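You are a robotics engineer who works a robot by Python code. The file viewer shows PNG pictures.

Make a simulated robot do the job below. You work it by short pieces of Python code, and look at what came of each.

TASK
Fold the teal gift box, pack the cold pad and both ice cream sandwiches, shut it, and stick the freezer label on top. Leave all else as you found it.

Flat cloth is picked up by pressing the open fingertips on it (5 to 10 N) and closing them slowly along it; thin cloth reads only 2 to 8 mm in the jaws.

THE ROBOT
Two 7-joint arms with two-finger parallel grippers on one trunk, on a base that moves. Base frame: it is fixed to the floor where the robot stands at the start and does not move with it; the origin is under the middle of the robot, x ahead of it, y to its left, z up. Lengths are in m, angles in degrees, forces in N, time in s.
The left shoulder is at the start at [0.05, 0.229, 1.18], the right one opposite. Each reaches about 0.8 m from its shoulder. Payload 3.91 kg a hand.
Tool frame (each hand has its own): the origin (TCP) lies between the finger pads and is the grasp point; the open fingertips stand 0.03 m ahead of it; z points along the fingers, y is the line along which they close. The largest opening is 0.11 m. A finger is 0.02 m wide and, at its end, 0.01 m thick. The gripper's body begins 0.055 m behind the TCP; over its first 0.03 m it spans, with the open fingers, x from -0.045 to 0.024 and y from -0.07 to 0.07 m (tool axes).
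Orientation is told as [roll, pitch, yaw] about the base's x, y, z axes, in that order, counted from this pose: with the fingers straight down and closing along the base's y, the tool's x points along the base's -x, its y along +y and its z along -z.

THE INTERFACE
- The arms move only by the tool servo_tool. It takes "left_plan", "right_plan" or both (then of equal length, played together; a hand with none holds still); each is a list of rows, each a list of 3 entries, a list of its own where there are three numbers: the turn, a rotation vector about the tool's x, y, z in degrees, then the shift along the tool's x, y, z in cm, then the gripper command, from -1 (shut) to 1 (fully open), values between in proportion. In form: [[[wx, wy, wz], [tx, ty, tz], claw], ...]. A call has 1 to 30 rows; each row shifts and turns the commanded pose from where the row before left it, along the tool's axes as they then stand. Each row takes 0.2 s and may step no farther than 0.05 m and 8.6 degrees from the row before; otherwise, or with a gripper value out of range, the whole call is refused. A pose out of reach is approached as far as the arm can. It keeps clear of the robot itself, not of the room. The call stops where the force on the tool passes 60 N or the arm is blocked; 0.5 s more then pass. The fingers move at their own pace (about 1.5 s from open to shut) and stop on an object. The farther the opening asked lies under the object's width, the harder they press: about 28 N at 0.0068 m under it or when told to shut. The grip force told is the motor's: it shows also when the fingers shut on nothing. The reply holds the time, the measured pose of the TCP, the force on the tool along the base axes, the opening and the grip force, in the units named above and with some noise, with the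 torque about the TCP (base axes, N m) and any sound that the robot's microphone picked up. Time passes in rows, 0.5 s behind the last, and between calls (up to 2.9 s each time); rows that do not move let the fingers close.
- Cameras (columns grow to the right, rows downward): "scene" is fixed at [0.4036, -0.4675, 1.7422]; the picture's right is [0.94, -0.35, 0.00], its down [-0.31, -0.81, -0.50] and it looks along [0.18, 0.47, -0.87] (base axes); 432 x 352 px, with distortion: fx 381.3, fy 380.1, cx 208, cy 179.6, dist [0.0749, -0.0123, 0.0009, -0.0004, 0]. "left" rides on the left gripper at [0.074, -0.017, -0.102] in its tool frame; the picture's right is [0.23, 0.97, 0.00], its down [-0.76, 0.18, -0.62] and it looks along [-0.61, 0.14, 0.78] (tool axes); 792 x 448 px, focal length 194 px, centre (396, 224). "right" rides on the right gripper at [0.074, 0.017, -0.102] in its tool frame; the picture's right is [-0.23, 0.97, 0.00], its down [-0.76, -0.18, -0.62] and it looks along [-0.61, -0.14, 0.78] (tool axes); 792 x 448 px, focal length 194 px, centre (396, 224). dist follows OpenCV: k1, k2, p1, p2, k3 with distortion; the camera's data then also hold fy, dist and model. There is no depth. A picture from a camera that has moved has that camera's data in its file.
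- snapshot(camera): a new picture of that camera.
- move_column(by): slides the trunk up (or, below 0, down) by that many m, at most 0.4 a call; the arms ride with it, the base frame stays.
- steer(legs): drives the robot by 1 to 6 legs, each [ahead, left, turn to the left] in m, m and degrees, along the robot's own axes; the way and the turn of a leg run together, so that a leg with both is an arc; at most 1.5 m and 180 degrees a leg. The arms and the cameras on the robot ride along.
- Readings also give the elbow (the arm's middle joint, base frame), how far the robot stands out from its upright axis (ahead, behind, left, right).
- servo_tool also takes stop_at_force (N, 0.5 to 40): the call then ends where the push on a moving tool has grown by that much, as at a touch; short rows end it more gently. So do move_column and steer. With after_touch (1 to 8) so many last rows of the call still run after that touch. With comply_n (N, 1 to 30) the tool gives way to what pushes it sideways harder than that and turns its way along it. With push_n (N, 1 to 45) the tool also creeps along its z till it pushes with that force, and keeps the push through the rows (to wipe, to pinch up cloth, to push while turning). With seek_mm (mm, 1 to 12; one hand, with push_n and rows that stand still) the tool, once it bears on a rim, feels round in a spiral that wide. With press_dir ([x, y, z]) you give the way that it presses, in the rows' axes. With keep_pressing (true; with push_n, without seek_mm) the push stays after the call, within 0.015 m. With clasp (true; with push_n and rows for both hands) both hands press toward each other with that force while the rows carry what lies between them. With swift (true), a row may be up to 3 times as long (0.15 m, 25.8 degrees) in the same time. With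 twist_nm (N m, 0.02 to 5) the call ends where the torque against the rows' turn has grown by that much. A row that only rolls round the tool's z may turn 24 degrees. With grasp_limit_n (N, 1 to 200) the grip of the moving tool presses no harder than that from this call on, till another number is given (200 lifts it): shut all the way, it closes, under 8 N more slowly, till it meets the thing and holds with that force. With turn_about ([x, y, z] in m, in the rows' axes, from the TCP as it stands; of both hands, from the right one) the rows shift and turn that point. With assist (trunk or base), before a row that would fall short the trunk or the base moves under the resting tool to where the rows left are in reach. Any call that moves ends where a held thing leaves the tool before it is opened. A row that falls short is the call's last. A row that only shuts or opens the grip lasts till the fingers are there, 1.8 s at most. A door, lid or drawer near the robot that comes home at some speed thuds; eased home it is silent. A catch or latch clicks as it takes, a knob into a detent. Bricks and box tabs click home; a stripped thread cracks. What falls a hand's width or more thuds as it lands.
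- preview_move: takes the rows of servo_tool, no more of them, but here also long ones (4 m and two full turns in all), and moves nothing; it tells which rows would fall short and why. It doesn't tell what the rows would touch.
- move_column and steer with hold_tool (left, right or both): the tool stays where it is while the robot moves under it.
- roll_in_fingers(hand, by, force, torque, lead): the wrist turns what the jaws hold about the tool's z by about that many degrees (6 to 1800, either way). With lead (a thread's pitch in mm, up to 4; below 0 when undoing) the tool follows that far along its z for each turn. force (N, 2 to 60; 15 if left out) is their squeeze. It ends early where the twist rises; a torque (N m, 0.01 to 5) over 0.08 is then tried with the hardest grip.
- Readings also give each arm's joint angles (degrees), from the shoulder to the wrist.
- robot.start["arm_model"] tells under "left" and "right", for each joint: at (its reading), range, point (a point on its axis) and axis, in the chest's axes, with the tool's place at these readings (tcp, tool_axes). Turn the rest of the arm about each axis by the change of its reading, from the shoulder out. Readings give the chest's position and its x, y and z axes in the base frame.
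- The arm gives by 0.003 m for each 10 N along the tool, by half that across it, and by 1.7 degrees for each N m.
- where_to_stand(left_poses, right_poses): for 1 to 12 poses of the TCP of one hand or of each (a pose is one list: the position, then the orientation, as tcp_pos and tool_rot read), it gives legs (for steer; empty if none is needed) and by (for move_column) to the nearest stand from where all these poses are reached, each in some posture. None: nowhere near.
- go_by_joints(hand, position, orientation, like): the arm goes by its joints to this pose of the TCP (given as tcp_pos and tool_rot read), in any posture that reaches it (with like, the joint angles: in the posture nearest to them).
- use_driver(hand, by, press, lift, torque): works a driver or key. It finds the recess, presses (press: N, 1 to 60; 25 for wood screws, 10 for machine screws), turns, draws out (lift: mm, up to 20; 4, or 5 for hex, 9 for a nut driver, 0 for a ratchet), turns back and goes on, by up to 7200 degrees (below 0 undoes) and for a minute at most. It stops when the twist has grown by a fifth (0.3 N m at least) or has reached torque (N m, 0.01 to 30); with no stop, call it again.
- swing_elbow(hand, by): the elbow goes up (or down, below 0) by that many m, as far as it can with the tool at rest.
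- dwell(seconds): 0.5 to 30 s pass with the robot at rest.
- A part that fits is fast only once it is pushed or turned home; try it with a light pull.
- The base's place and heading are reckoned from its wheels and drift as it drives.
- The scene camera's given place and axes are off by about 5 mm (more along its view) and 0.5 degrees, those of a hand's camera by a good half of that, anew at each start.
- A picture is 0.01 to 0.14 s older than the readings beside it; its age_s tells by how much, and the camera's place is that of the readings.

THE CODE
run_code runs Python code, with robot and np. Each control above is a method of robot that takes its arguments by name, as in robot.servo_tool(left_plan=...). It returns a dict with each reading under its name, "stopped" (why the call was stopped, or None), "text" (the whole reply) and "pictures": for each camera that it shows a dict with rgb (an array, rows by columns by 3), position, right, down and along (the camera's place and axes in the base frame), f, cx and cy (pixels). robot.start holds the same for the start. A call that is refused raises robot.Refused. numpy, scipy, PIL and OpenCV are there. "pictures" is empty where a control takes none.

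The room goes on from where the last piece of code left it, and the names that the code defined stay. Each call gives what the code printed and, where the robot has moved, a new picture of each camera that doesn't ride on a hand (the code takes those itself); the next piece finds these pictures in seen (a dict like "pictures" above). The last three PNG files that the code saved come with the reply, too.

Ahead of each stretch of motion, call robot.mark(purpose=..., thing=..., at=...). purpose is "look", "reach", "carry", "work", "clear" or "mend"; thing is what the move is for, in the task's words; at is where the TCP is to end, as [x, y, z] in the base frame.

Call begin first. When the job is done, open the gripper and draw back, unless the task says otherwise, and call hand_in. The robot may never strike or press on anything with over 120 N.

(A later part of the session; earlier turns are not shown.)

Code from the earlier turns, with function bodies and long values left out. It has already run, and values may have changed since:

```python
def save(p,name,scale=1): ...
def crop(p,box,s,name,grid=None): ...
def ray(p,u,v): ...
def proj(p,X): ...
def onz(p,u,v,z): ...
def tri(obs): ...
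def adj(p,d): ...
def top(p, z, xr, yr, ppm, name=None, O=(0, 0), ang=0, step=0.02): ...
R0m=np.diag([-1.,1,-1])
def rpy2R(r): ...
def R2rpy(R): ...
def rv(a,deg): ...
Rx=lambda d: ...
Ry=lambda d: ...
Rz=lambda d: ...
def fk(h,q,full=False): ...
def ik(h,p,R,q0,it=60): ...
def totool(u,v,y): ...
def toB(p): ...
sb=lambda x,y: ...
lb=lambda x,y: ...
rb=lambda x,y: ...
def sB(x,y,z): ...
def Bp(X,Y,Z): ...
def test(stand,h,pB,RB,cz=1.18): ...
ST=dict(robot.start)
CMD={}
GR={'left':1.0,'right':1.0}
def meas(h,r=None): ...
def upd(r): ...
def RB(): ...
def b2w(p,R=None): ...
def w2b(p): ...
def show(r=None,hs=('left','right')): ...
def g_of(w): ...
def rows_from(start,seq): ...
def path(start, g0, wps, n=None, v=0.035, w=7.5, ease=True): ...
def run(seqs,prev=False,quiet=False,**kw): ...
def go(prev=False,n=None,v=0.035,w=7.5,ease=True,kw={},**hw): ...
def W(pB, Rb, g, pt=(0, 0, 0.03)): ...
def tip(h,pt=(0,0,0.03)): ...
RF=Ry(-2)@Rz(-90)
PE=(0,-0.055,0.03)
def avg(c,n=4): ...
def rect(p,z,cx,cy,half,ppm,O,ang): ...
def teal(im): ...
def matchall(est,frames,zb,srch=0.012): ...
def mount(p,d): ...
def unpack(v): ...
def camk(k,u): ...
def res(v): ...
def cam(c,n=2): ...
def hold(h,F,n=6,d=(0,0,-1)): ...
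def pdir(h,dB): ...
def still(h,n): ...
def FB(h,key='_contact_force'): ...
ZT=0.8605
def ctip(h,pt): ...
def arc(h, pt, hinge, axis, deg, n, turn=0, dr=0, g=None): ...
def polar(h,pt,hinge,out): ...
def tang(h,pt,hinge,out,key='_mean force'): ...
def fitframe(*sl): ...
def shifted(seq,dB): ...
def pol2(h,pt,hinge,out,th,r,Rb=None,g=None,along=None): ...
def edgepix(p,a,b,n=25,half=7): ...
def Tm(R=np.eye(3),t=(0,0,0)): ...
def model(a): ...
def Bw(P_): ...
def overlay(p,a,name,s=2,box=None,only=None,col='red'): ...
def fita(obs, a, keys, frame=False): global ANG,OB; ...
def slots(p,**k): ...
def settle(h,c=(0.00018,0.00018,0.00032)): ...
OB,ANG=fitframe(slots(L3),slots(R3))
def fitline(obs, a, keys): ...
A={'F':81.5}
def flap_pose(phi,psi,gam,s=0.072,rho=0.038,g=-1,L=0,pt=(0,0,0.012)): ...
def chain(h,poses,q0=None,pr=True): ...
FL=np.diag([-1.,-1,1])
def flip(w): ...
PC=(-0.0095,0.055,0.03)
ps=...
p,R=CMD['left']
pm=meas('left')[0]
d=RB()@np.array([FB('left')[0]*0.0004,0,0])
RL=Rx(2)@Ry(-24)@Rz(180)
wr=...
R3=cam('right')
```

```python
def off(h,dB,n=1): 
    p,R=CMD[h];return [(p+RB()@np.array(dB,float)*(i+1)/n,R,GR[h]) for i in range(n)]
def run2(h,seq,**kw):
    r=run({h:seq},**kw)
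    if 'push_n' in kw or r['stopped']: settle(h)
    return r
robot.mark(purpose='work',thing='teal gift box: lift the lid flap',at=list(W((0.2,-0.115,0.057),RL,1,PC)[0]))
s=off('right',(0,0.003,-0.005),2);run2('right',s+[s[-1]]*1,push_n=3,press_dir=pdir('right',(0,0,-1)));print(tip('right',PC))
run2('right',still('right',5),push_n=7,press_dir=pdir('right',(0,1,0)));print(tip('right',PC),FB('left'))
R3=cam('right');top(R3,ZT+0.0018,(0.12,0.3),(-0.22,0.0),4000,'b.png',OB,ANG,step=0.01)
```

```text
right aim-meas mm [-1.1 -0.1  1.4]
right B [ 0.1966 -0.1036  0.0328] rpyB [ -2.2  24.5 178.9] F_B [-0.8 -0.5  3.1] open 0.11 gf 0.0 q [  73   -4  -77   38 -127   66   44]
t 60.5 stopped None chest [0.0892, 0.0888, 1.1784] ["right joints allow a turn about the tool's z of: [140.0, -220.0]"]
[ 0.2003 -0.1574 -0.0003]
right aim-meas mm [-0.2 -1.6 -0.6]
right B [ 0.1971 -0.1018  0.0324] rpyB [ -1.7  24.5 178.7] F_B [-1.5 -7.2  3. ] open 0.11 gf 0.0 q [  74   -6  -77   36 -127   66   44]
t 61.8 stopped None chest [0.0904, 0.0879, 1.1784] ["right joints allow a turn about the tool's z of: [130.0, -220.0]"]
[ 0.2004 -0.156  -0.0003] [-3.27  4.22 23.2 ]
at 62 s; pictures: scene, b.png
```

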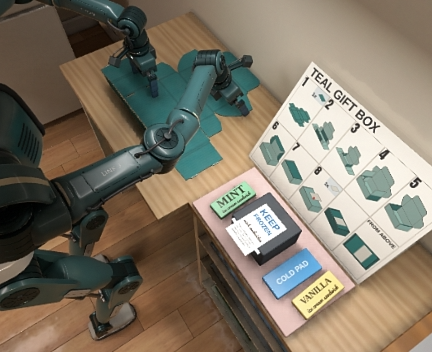

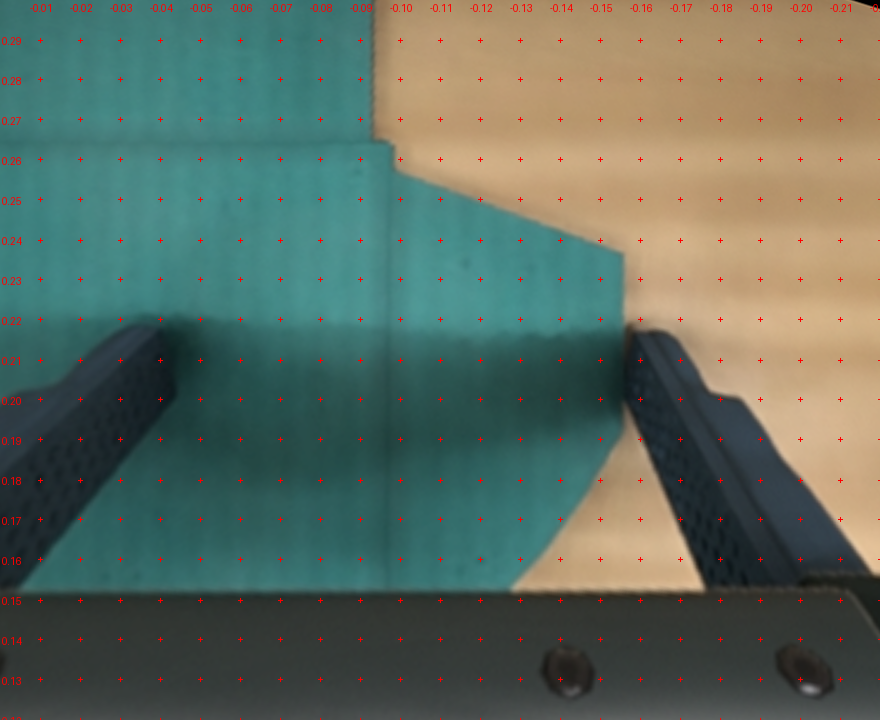

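```python
def arcs(h,pt,hinge,axis,degs,turn=0):
    seq=[]
    for dg in degs: seq+=arc(h,pt,hinge,axis,dg,1,turn=turn*dg/degs[-1])[0]
    return seq,arc(h,pt,hinge,axis,degs[-1],1)[1]
HL=np.array([0,-0.097,0.001])
seq,d=arcs('right',PC,HL,(-1,0,0),[1.5,3.5,6,9,13,17,21,25,29,32])
run2('right',seq+[seq[-1]]*1,push_n=7,press_dir=pdir('right',d))
print(polar('right',PC,HL,(0,-1,0)),tip('right',PC),tang('right',PC,HL,(0,-1,0),'_contact_force'),FB('left'))
R3=cam('right');overlay(R3,dict(A,fR=polar('right',PC,HL,(0,-1,0))[0]),'a.png')
```

```text
right aim-meas mm [ 0.6  0.6 -0.2]
right B [ 0.1971 -0.0936  0.0625] rpyB [ -1.5  24.6 179. ] F_B [ 0.8 -6.2  1.3] open 0.11 gf 0.4 q [  76   -6  -76   38 -126   69   44]
t 64.1 stopped None chest [0.0908, 0.0881, 1.1784] ["right joints allow a turn about the tool's z of: [130.0, -220.0]"]
(29.7, 0.0585) [ 0.2006 -0.1478  0.03  ] radial 6.02 tangential 1.94 [-3.34  4.34 22.7 ]
at 64 s; pictures: scene, a.png
```

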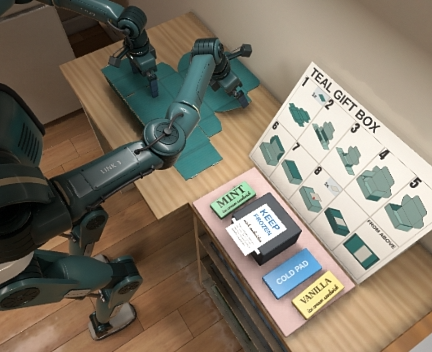

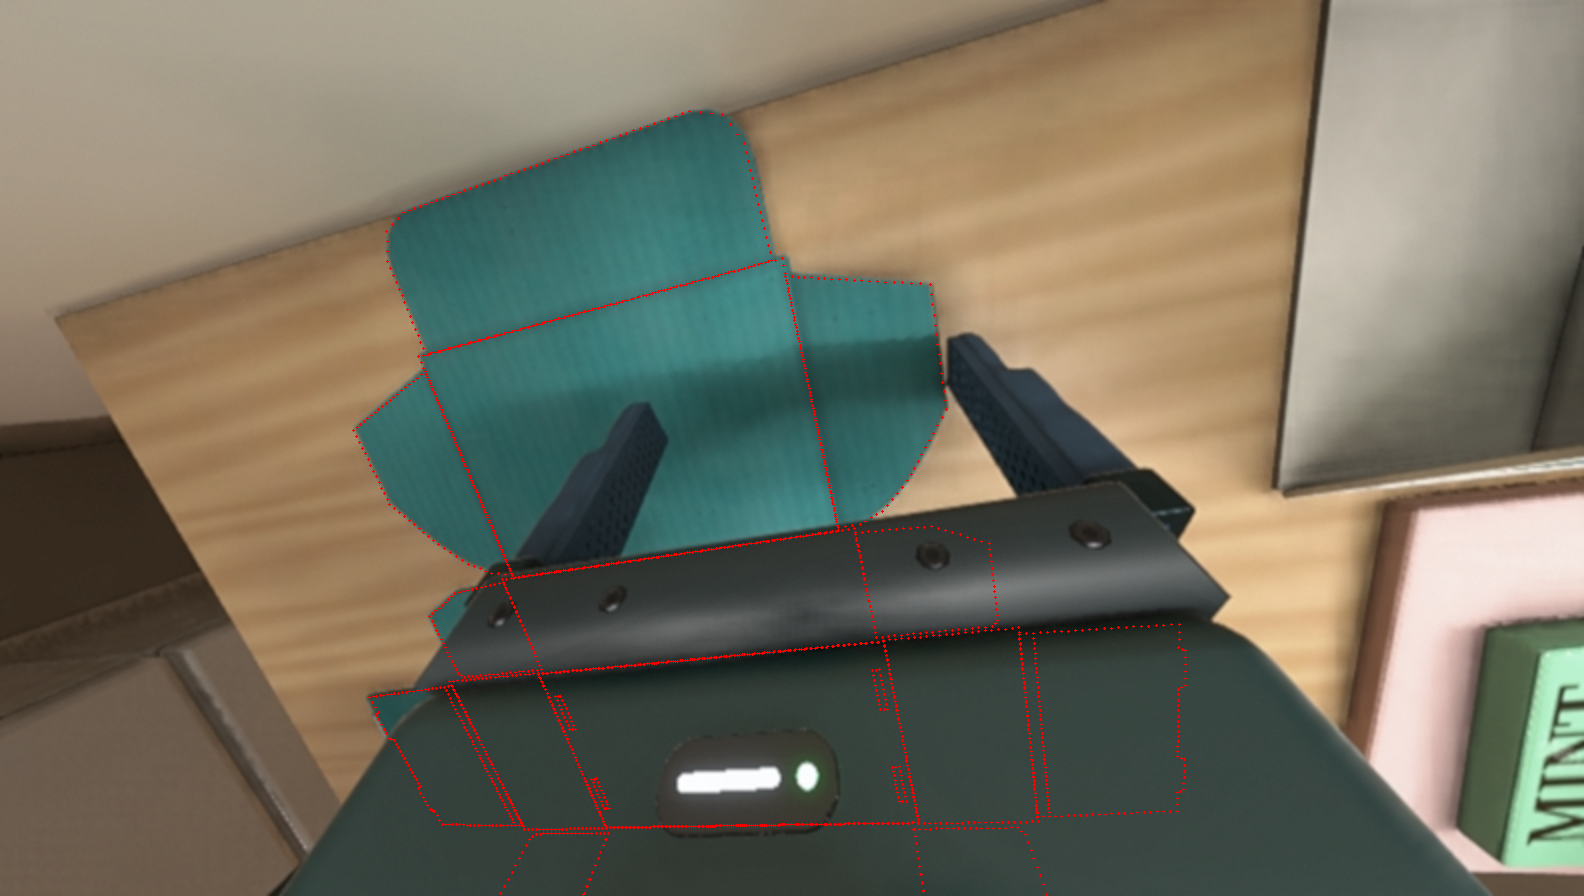

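```python
seq,d=arcs('right',PC,HL,(-1,0,0),[4,9,15,21,27,33,38])
run2('right',seq+[seq[-1]]*0,push_n=6.5,press_dir=pdir('right',d))
print(polar('right',PC,HL,(0,-1,0)),tip('right',PC),tang('right',PC,HL,(0,-1,0),'_contact_force'))
run2('right',still('right',4),push_n=9,press_dir=pdir('right',(0,0,-1)))
print(polar('right',PC,HL,(0,-1,0)),tip('right',PC),tang('right',PC,HL,(0,-1,0),'_contact_force'))
R3=cam('right');overlay(R3,dict(A,fR=68),'a.png',4,(300,50,600,280))
```

```text
right aim-meas mm [-0.4 -1.  -2. ]
right B [ 0.1973 -0.0633  0.0887] rpyB [ -1.6  24.7 179.1] F_B [ 0.7 -3.3  3.6] open 0.11 gf 0.0 q [  80  -12  -75   31 -125   70   43]
t 66.0 stopped None chest [0.0905, 0.0882, 1.1784] ["right joints allow a turn about the tool's z of: [130.0, -220.0]"]
(69.6, 0.0588) [ 0.201  -0.1175  0.0561] radial 4.51 tangential 1.81
right aim-meas mm [-0.1  2.4  1.3]
right B [ 0.1975 -0.0651  0.0864] rpyB [ -1.2  24.9 179.2] F_B [ 0.3 -4.7  7.4] open 0.11 gf 0.1 q [  80  -12  -76   31 -125   70   43]
t 67.1 stopped None chest [0.0901, 0.088, 1.1785] ["right joints allow a turn about the tool's z of: [130.0, -220.0]"]
(67.0, 0.0577) [ 0.2013 -0.1195  0.0542] radial 8.65 tangential 1.44
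at 67 s; pictures: scene, a.png
```

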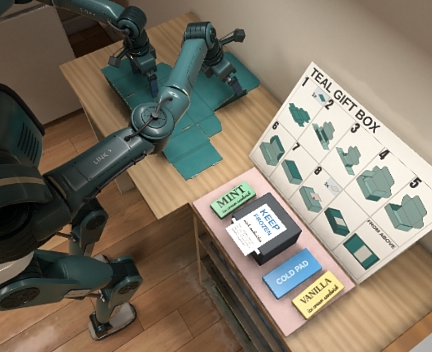

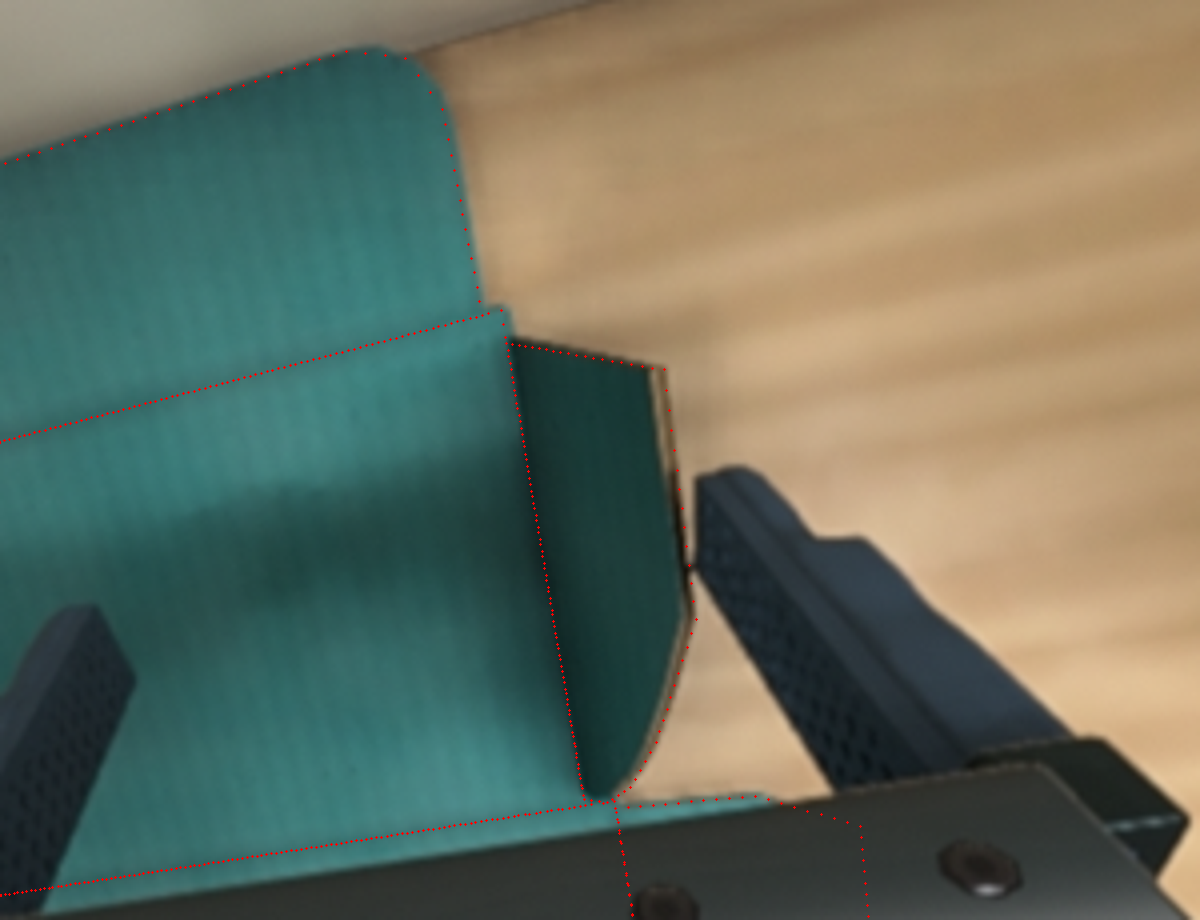

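```python
seq,d=arcs('right',PC,HL,(-1,0,0),[6,12,18,24,30,34])
run2('right',seq,push_n=7,press_dir=pdir('right',d))
print(polar('right',PC,HL,(0,-1,0)),tip('right',PC),tang('right',PC,HL,(0,-1,0),'_contact_force'))
pa=pol2('right',PC,HL,(0,-1,0),92,0.068)
pre=flip(flap_pose(0,47,24,rho=0.089,g=g_of(0.036)))
mid=flip(flap_pose(0,68,24,rho=0.092,g=g_of(0.07)))
robot.mark(purpose='reach',thing='teal gift box: lid flap, as a handle for the back wall',at=list(pre[0]))
go(right=[pa,mid,pre])
R3=cam('right');overlay(R3,dict(A,fR=45),'a.png',2)
```

```text
right aim-meas mm [ 1.  -2.  -3.9]
right B [ 0.1968 -0.03    0.0915] rpyB [ -1.7  25.2 179.3] F_B [ 1.9 -1.1  5.5] open 0.11 gf 0.0 q [  82  -24  -74   10 -123   65   36]
t 68.6 stopped None chest [0.0889, 0.0885, 1.1783] ['right hand out of reach, approached as far as the arm can: row 6 (row 6: joint 2 at its end (1 is at the shoulder); short by 0.001 m and 0.0 degrees)', "right joints allow a turn about the tool's z of: [130.0, -210.0]"]
(102.5, 0.0593) [ 0.201  -0.0841  0.0588] radial 5.13 tangential 2.25
right aim-meas mm [ 0.6 -0.2  2.6]
right B [ 0.2005 -0.1644  0.0715] rpyB [-46.4  17.  162.6] F_B [-0.   1.1  0.2] open 0.0366 gf 0.1 q [ 62  17 -54  55 -99  54  28]
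t 70.7 stopped None chest [0.0892, 0.0885, 1.1783] ["right joints allow a turn about the tool's z of: [150.0, -200.0]"]
at 71 s; pictures: scene, a.png
```

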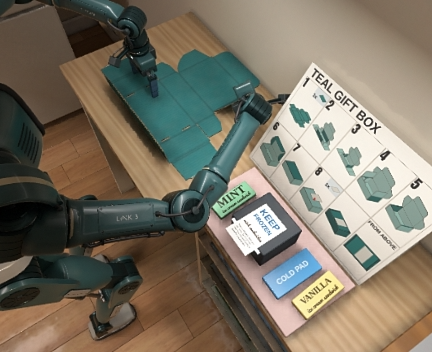

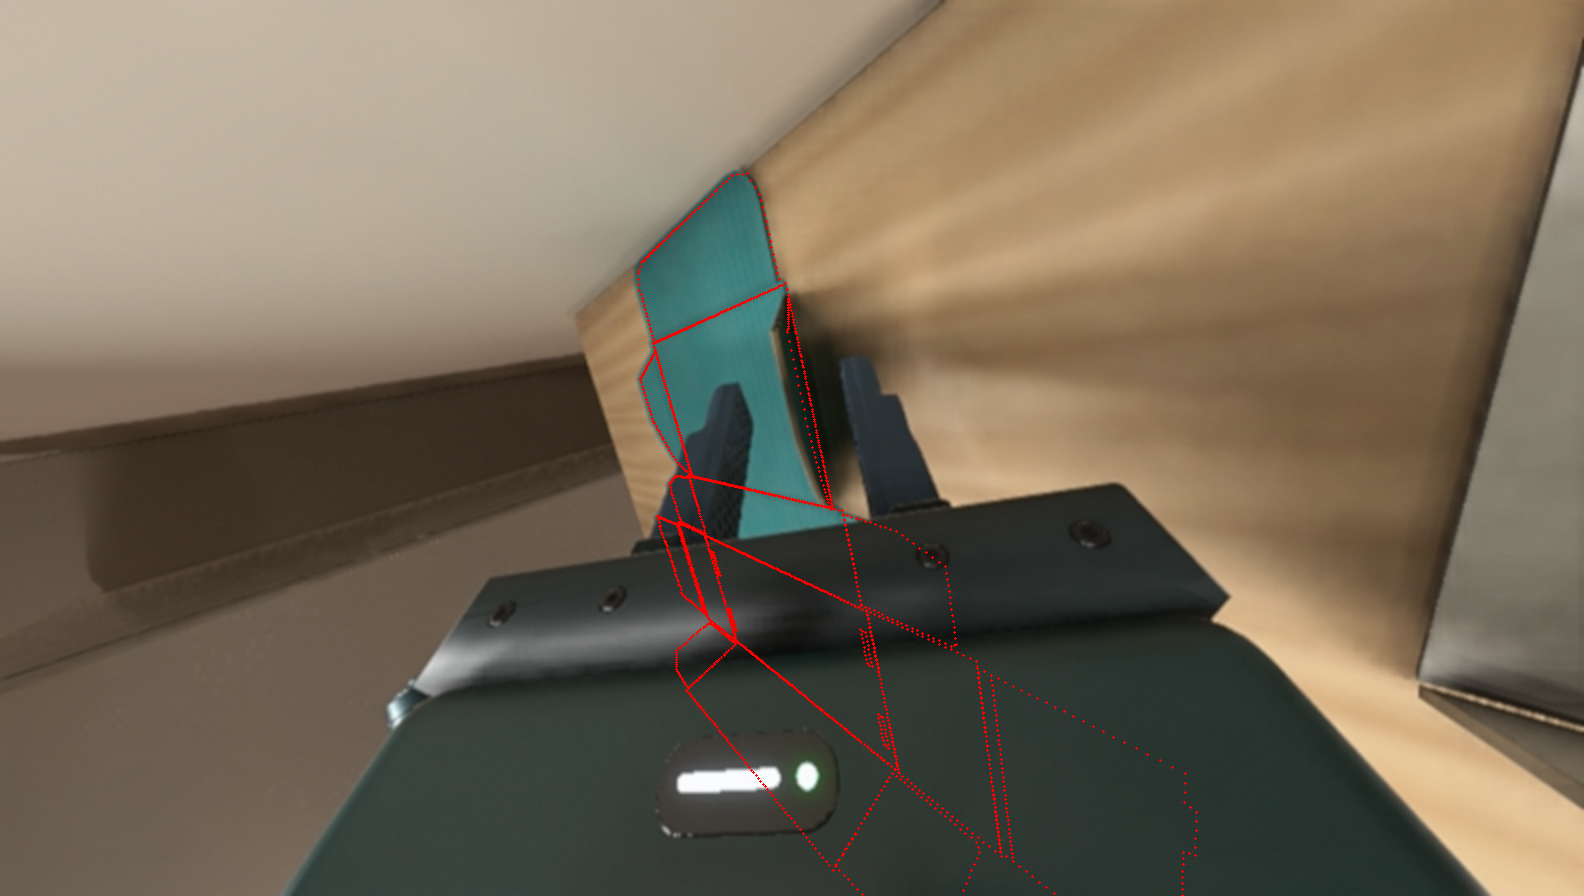

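```python
gF=g_of(0.003)
def fp(phi,psi,gam,rho=0.043,g=gF,**k): return flip(flap_pose(phi,psi,gam,rho=rho,g=g,**k))
wr=[fp(0,51,24,0.06,g_of(0.022)),fp(0,51,24,0.043,g_of(0.008))]
robot.mark(purpose='reach',thing='teal gift box: lid flap, as a handle for the back wall',at=list(wr[-1][0]))
s=path(CMD['right'],GR['right'],wr,n=4);run({'right':s+[fp(0,51,24)]})
kp=np.array([(0,51,24),(10,48,21),(25,40,15),(45,28,6),(72,15,-3),(90,6,-8),(110,-10,-8),(135,-28,-5),(160,-32,-5)])
def fpath(phis): return [fp(f,np.interp(f,kp[:,0],kp[:,1]),np.interp(f,kp[:,0],kp[:,2])) for f in phis]
seq=fpath([2,6,11,17,23,29,35,41,47,53,59,65,70,72])
robot.mark(purpose='work',thing='teal gift box: fold the back wall up',at=list(seq[-1][0]))
r=run({'right':seq[:6]});print(FB('left'))
R3=cam('right');overlay(R3,dict(A,B=29,fR=38),'a.png',2)
```

```text
right aim-meas mm [-0.2 -1.2  2.9]
right B [ 0.2013 -0.1293  0.04  ] rpyB [-42.2  17.7 163.9] F_B [0.1 1.1 0.9] open 0.0029 gf 25.2 q [  62   11  -58   50 -103   51   29]
t 73.2 stopped None chest [0.0892, 0.0885, 1.1783] ["right joints allow a turn about the tool's z of: [150.0, -200.0]"]
right aim-meas mm [-0.9  1.1  3.9]
right B [ 0.1709 -0.1409  0.0927] rpyB [-60.1  35.8 166.3] F_B [ 1.4 -0.1 -1.9] open 0.0036 gf 2.9 q [ 52  22 -49  70 -92  41   6]
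t 74.7 stopped None chest [0.0901, 0.0887, 1.1787] ["right joints allow a turn about the tool's z of: [170.0, -170.0]"]
[-3.2   2.86 23.7 ]
at 75 s; pictures: scene, a.png
```

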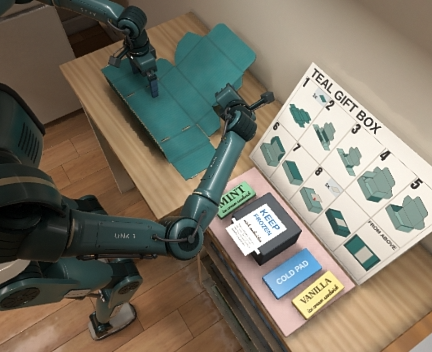

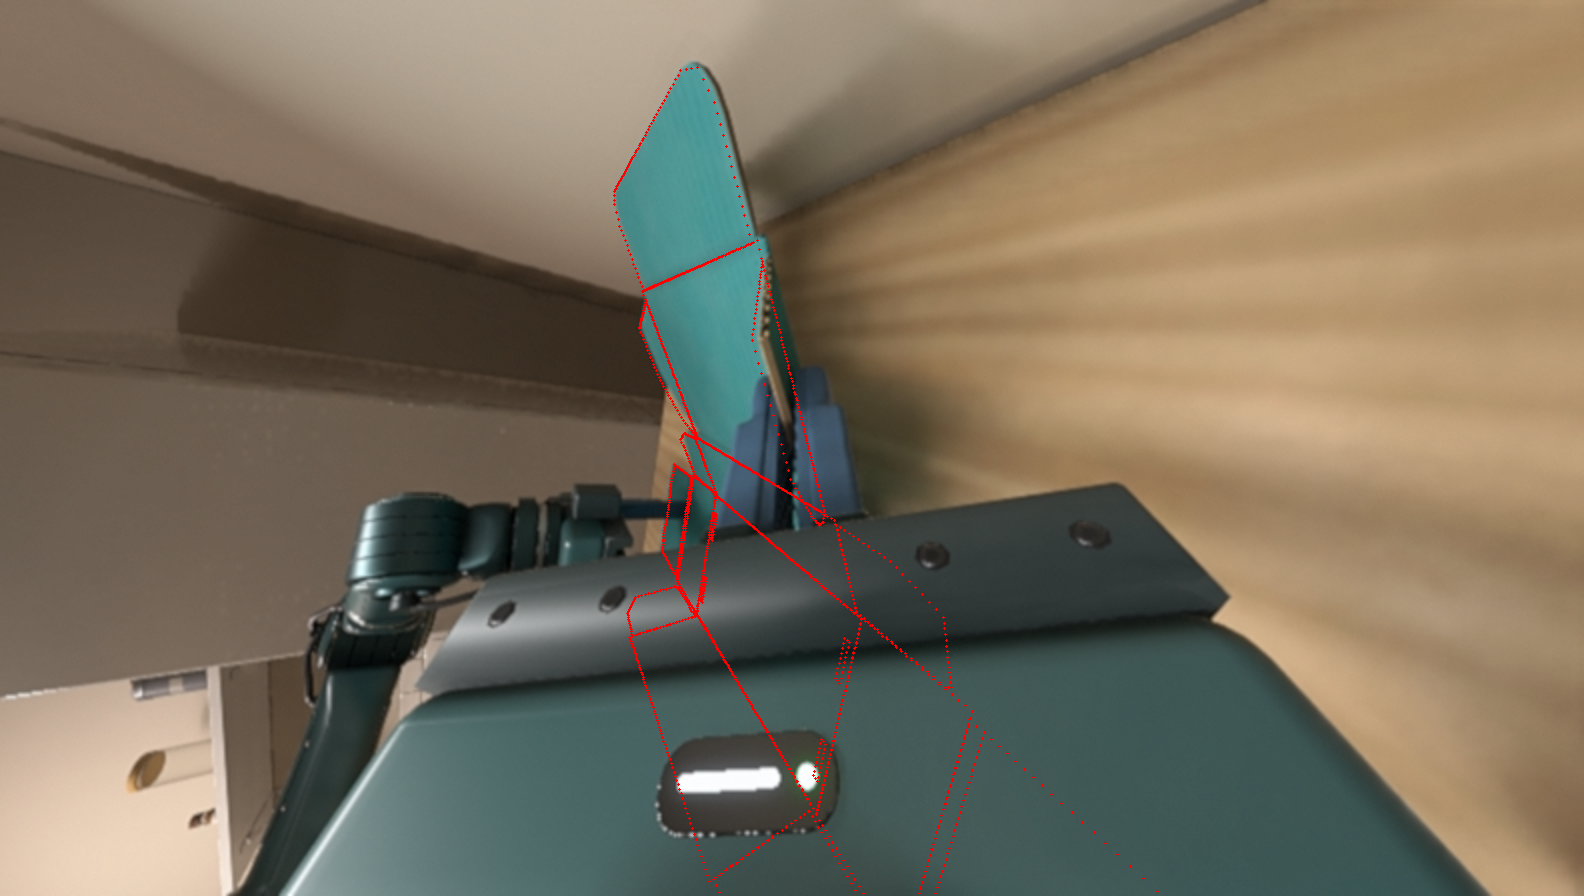

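```python
print(w2b(ST['right_elbow']))
CMD['right']=(CMD['right'][0]-RB()@np.array([0,-0.0005,0.0028]),CMD['right'][1])
r=run({'right':seq[6:]});print(FB('left'),w2b(ST['right_elbow']))
R3=cam('right');overlay(R3,dict(A,B=72,fR=15),'a.png',2);L3=cam('left');overlay(L3,dict(A,B=72,fR=15),'b.png',2)
```

```text
[-0.1855 -0.4243  0.146 ]
right aim-meas mm [-1.1  1.4 -1.3]
right B [ 0.0972 -0.151   0.1402] rpyB [ -69.2   70.8 -174.4] F_B [ 2.3 -0.3 -0.2] open 0.0042 gf 4.1 q [ 40  24 -33  78 -69  56 -51]
t 76.6 stopped None chest [0.0899, 0.0887, 1.1787] ["right joints allow a turn about the tool's z of: [290.0, -120.0]"]
[-3.61  2.86 23.1 ] [-0.221  -0.4393  0.1098]
at 77 s; pictures: scene, a.png, b.png
```

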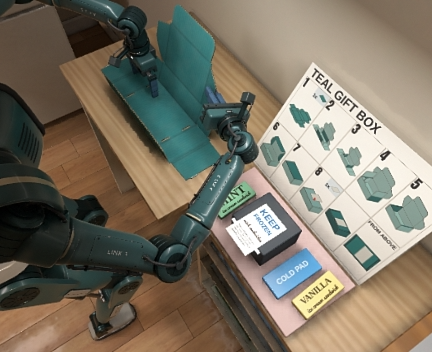

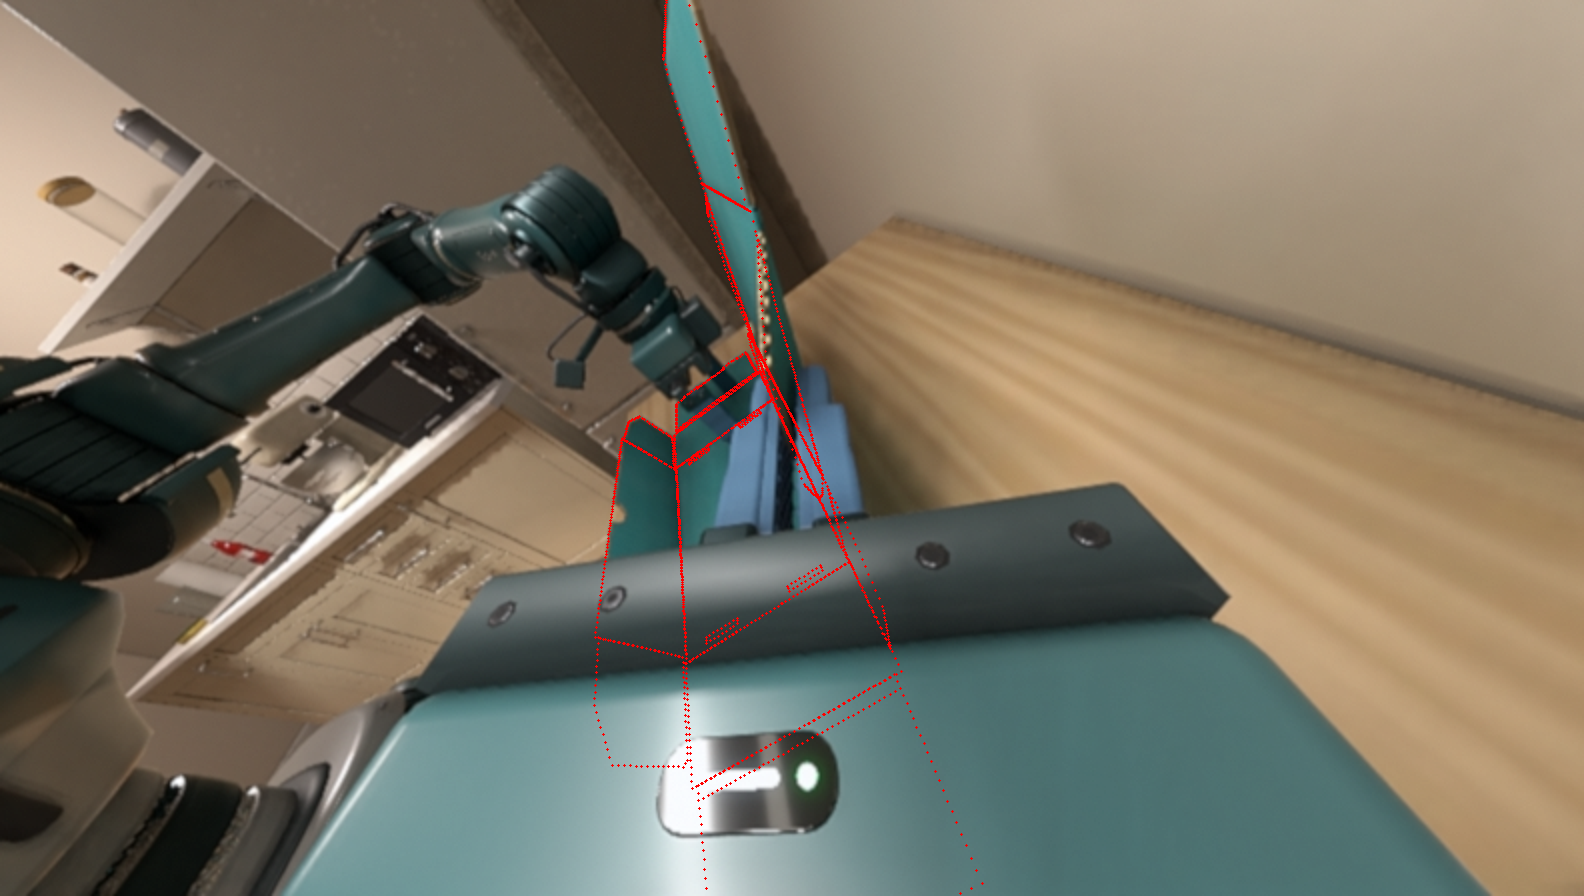

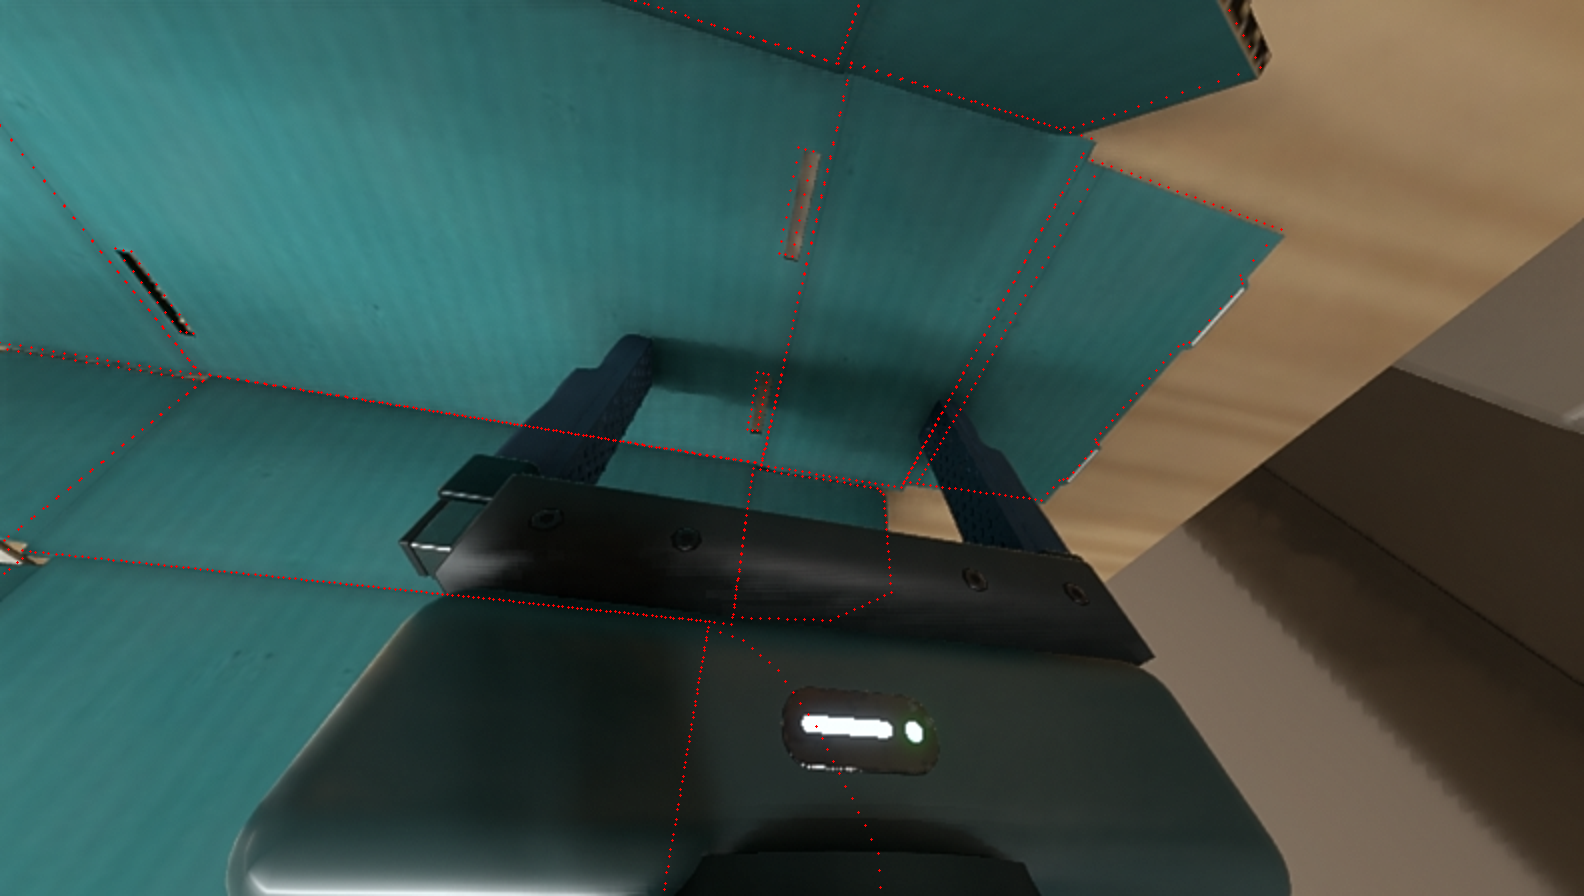

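```python
seq=fpath([68,62,56,50,44,38,34]);robot.mark(purpose='work',thing='teal gift box: ease the back wall off',at=list(seq[-1][0]))
r=run({'right':seq})
settle('left');p0=ctip('left',(0,0,0.03));print(p0)
RH2=Rx(-30)@Rz(90);CE2=(-0.0095,0,0.03);g7=g_of(0.07)
wl=[W((p0[0]-0.003,p0[1]+0.004,0.016),np.eye(3),1),W((0.005,0.185,0.035),Rx(-8)@Rz(30),g_of(0.095)),W((0.0,0.21,0.025),Rx(-24)@Rz(75),g7,CE2),W((0.0,0.21,0.007),RH2,g7,CE2)]
robot.mark(purpose='reach',thing='teal gift box: hold the left flap down',at=list(wl[-1][0]))
go(prev=True,left=wl);r=go(left=wl);print(tip('left',CE2))
L3=cam('left');overlay(L3,dict(A,B=34,fR=34),'b.png',2)
```

```text
right aim-meas mm [0.4 1.6 0.4]
right B [ 0.1625 -0.1431  0.1032] rpyB [-63.3  38.8 167.7] F_B [-0.7 -2.6 -1.7] open 0.0033 gf 2.4 q [ 50  23 -46  72 -87  42  -1]
t 78.5 stopped None chest [0.0899, 0.0886, 1.1792] ["right joints allow a turn about the tool's z of: [260.0, -170.0]"]
[ 0.0272  0.1137 -0.0054]
every row is in reach
left aim-meas mm [-18.   85.3 -12.4]
left B [0.018  0.1315 0.0501] rpyB [-1.8  0.9  6.7] F_B [-0.5 -0.9  0.6] open 0.102 gf 0.0 q [  83   49  -95   97  -94   80 -123]
t 79.6 stopped stopped in row 4 (right hand): the held thing left the tool; the commanded pose is now the measured one chest [0.093, 0.0898, 1.1791] ["left joints allow a turn about the tool's z of: [50.0, -290.0]", 'stopped in row 4 (right hand): the held thing left the tool; the commanded pose is now the measured one']
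[0.0271 0.1316 0.02  ]
at 80 s; pictures: scene, b.png
```

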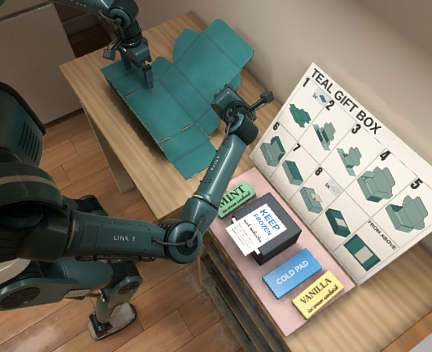

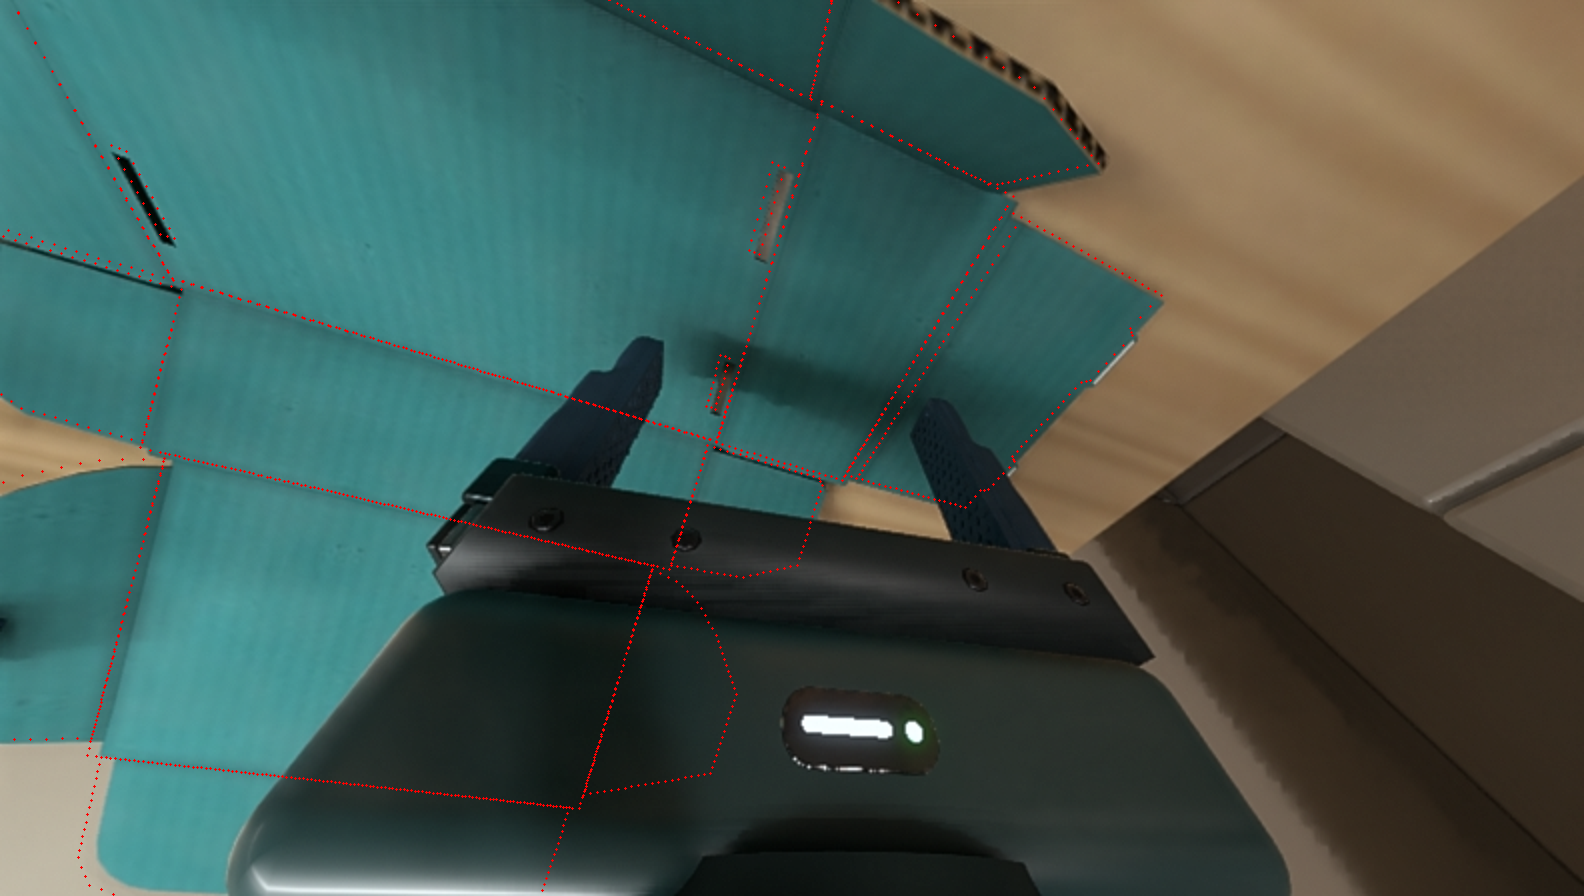

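```python
show();R3=cam('right');overlay(R3,dict(A,B=34,fR=34),'a.png',4,(260,20,540,290))
```

```text
left B [0.018  0.1315 0.0501] rpyB [-1.8  0.9  6.7] F_B [-0.5 -0.9  0.6] open 0.102 gf 0.0 q [  83   49  -95   97  -94   80 -123]
right B [ 0.1638 -0.1435  0.1026] rpyB [-63.5  38.7 167.6] F_B [ 0.8 -0.2  0.2] open 0.0029 gf 1.0 q [ 50  22 -46  72 -87  42  -2]
t 79.6 stopped stopped in row 4 (right hand): the held thing left the tool; the commanded pose is now the measured one chest [0.093, 0.0898, 1.1791] ["left joints allow a turn about the tool's z of: [50.0, -290.0]", 'stopped in row 4 (right hand): the held thing left the tool; the commanded pose is now the measured one']
at 80 s; pictures: a.png
```

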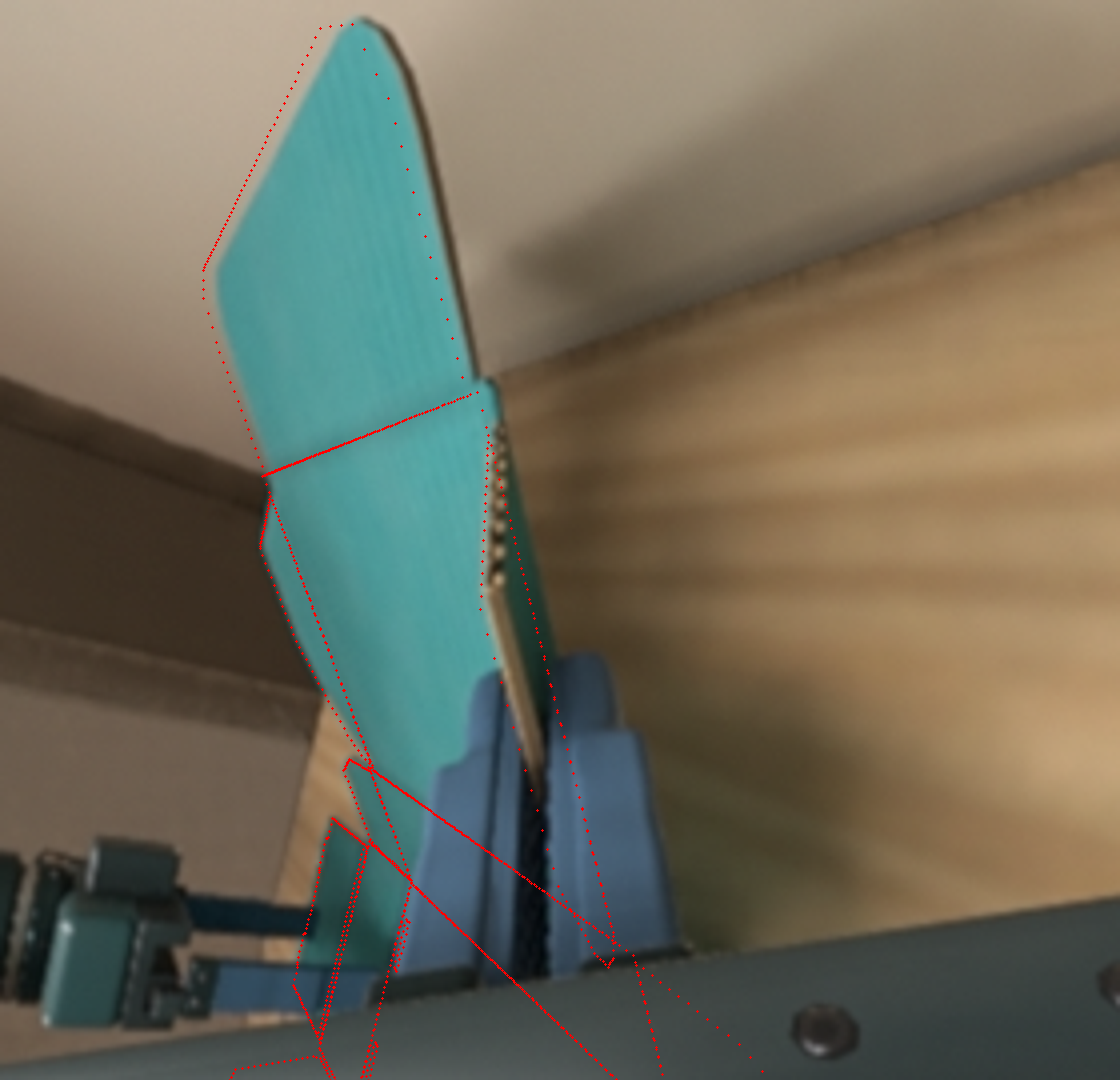

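```python
CMD['right']=meas('right');CMD['left']=meas('left');GR['left']=g_of(0.102)
r=go(left=wl[1:]);print(tip('left',CE2))
robot.mark(purpose='work',thing='teal gift box: hold the left flap down',at=list(wl[-1][0]))
r=hold('left',24,4);settle('left');print(tip('left',CE2))
L3=cam('left');R3=cam('right');sl=slots(L3);overlay(L3,dict(A,B=34,fR=34),'b.png',2)
```

```text
left aim-meas mm [ 0.4  0.1 -0.2]
left B [-0.0004  0.2167  0.0379] rpyB [ 0.  29.7 90.2] F_B [ 0.5 -0.   0.4] open 0.0693 gf 0.1 q [ 75  69 -91  91 -66  64 -75]
t 82.9 stopped None chest [0.0917, 0.0892, 1.177] ["left joints allow a turn about the tool's z of: [100.0, -250.0]"]
[-0.0004  0.21    0.0071]
left aim-meas mm [0.6 0.3 6.3]
left B [-0.0006  0.2165  0.0314] rpyB [-0.1 30.1 89.9] F_B [-3.7  1.8 24.2] open 0.0696 gf 0.5 q [ 74  68 -91  90 -66  64 -76]
t 83.9 stopped None chest [0.0913, 0.0888, 1.1775] ["left joints allow a turn about the tool's z of: [90.0, -250.0]"]
[-0.0005  0.2097  0.0007]
{(-0.0348, 0.101): ([2.0, 2.5], 0.97), (0.0348, 0.101): ([2.3, 2.3], 0.99)}
at 84 s; pictures: scene, b.png
```

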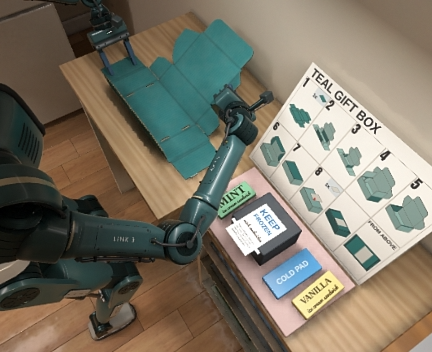

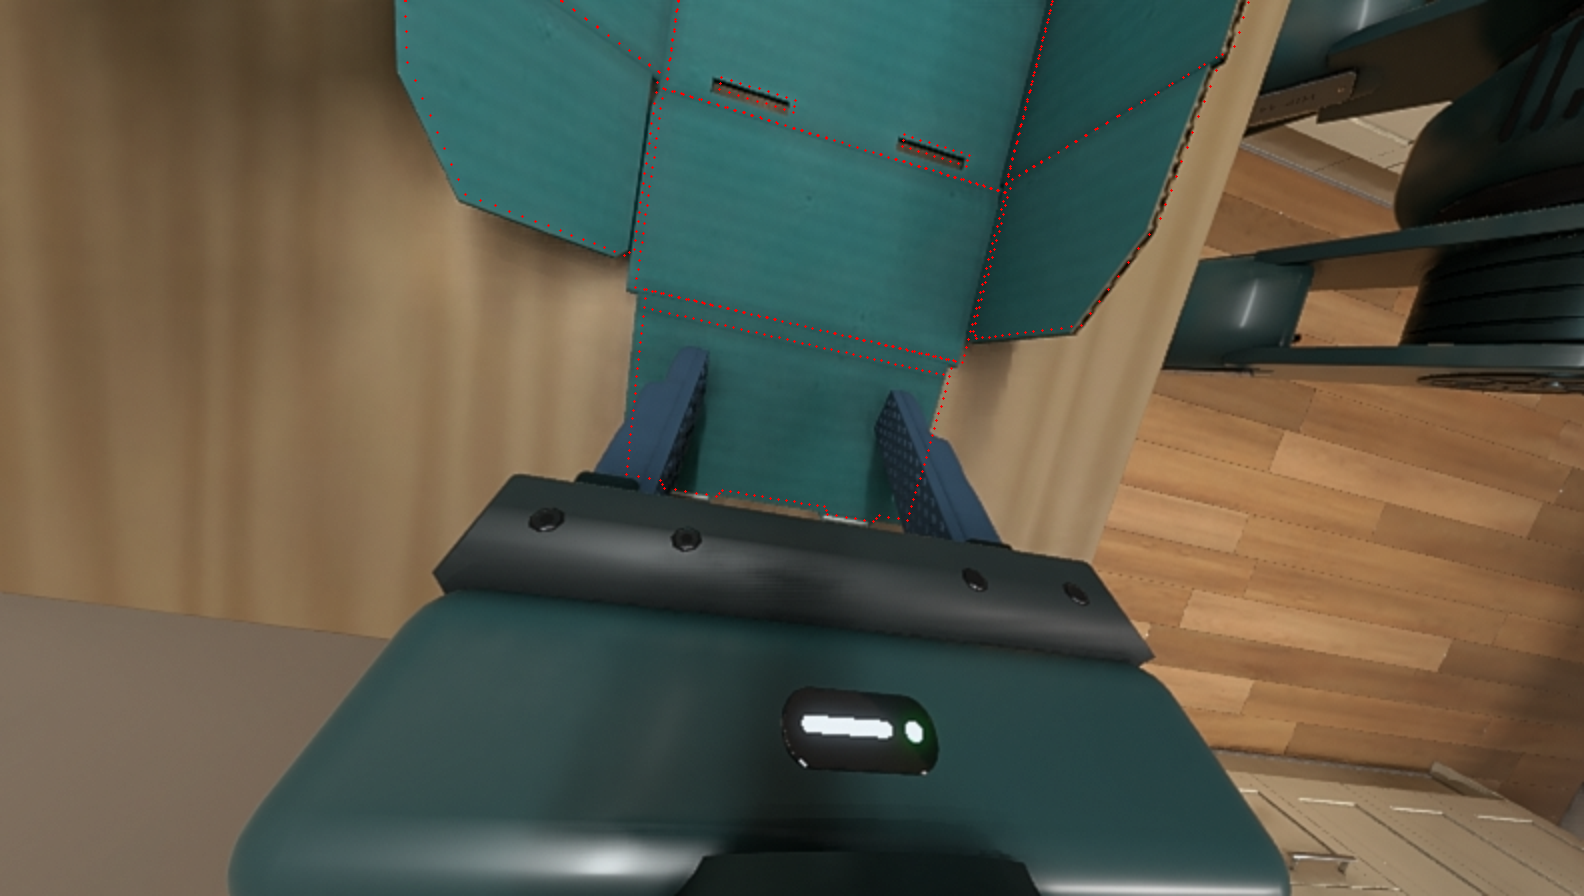

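```python
OB=OB+Rz(ANG)[:2,:2]@[0.0015,0.0005]
seq=fpath([37,43,49,55,61,67,73,79,85,91,97,103,109,115,121,126,130])
robot.mark(purpose='work',thing='teal gift box: crease the back wall',at=list(fpath([138])[0][0]))
run({'right':seq},prev=True)
r=run({'right':seq});print(FB('left'),w2b(ST['right_elbow']))
R3=cam('right');overlay(R3,dict(A,B=130,fR=-24),'a.png',2);L3=cam('left');overlay(L3,dict(A,B=130,fR=-24),'b.png',2);slots(L3)
```

```text
every row is in reach
right aim-meas mm [ 1.   0.8 -1.5]
right B [-0.0079 -0.1473  0.125 ] rpyB [60.1 46.9 -7.6] F_B [ 0.6 -2.8  1.6] open 0.0037 gf 1.3 q [  42   25  -36   84  -71   84 -108]
t 87.7 stopped None chest [0.0912, 0.0885, 1.1773] ["right joints allow a turn about the tool's z of: [340.0, -60.0]"]
[-5.5   3.54 24.1 ] [-0.2229 -0.4435  0.1163]
{(-0.0348, 0.101): ([0.5, 2.0], 0.8)}
at 88 s; pictures: scene, a.png, b.png
```

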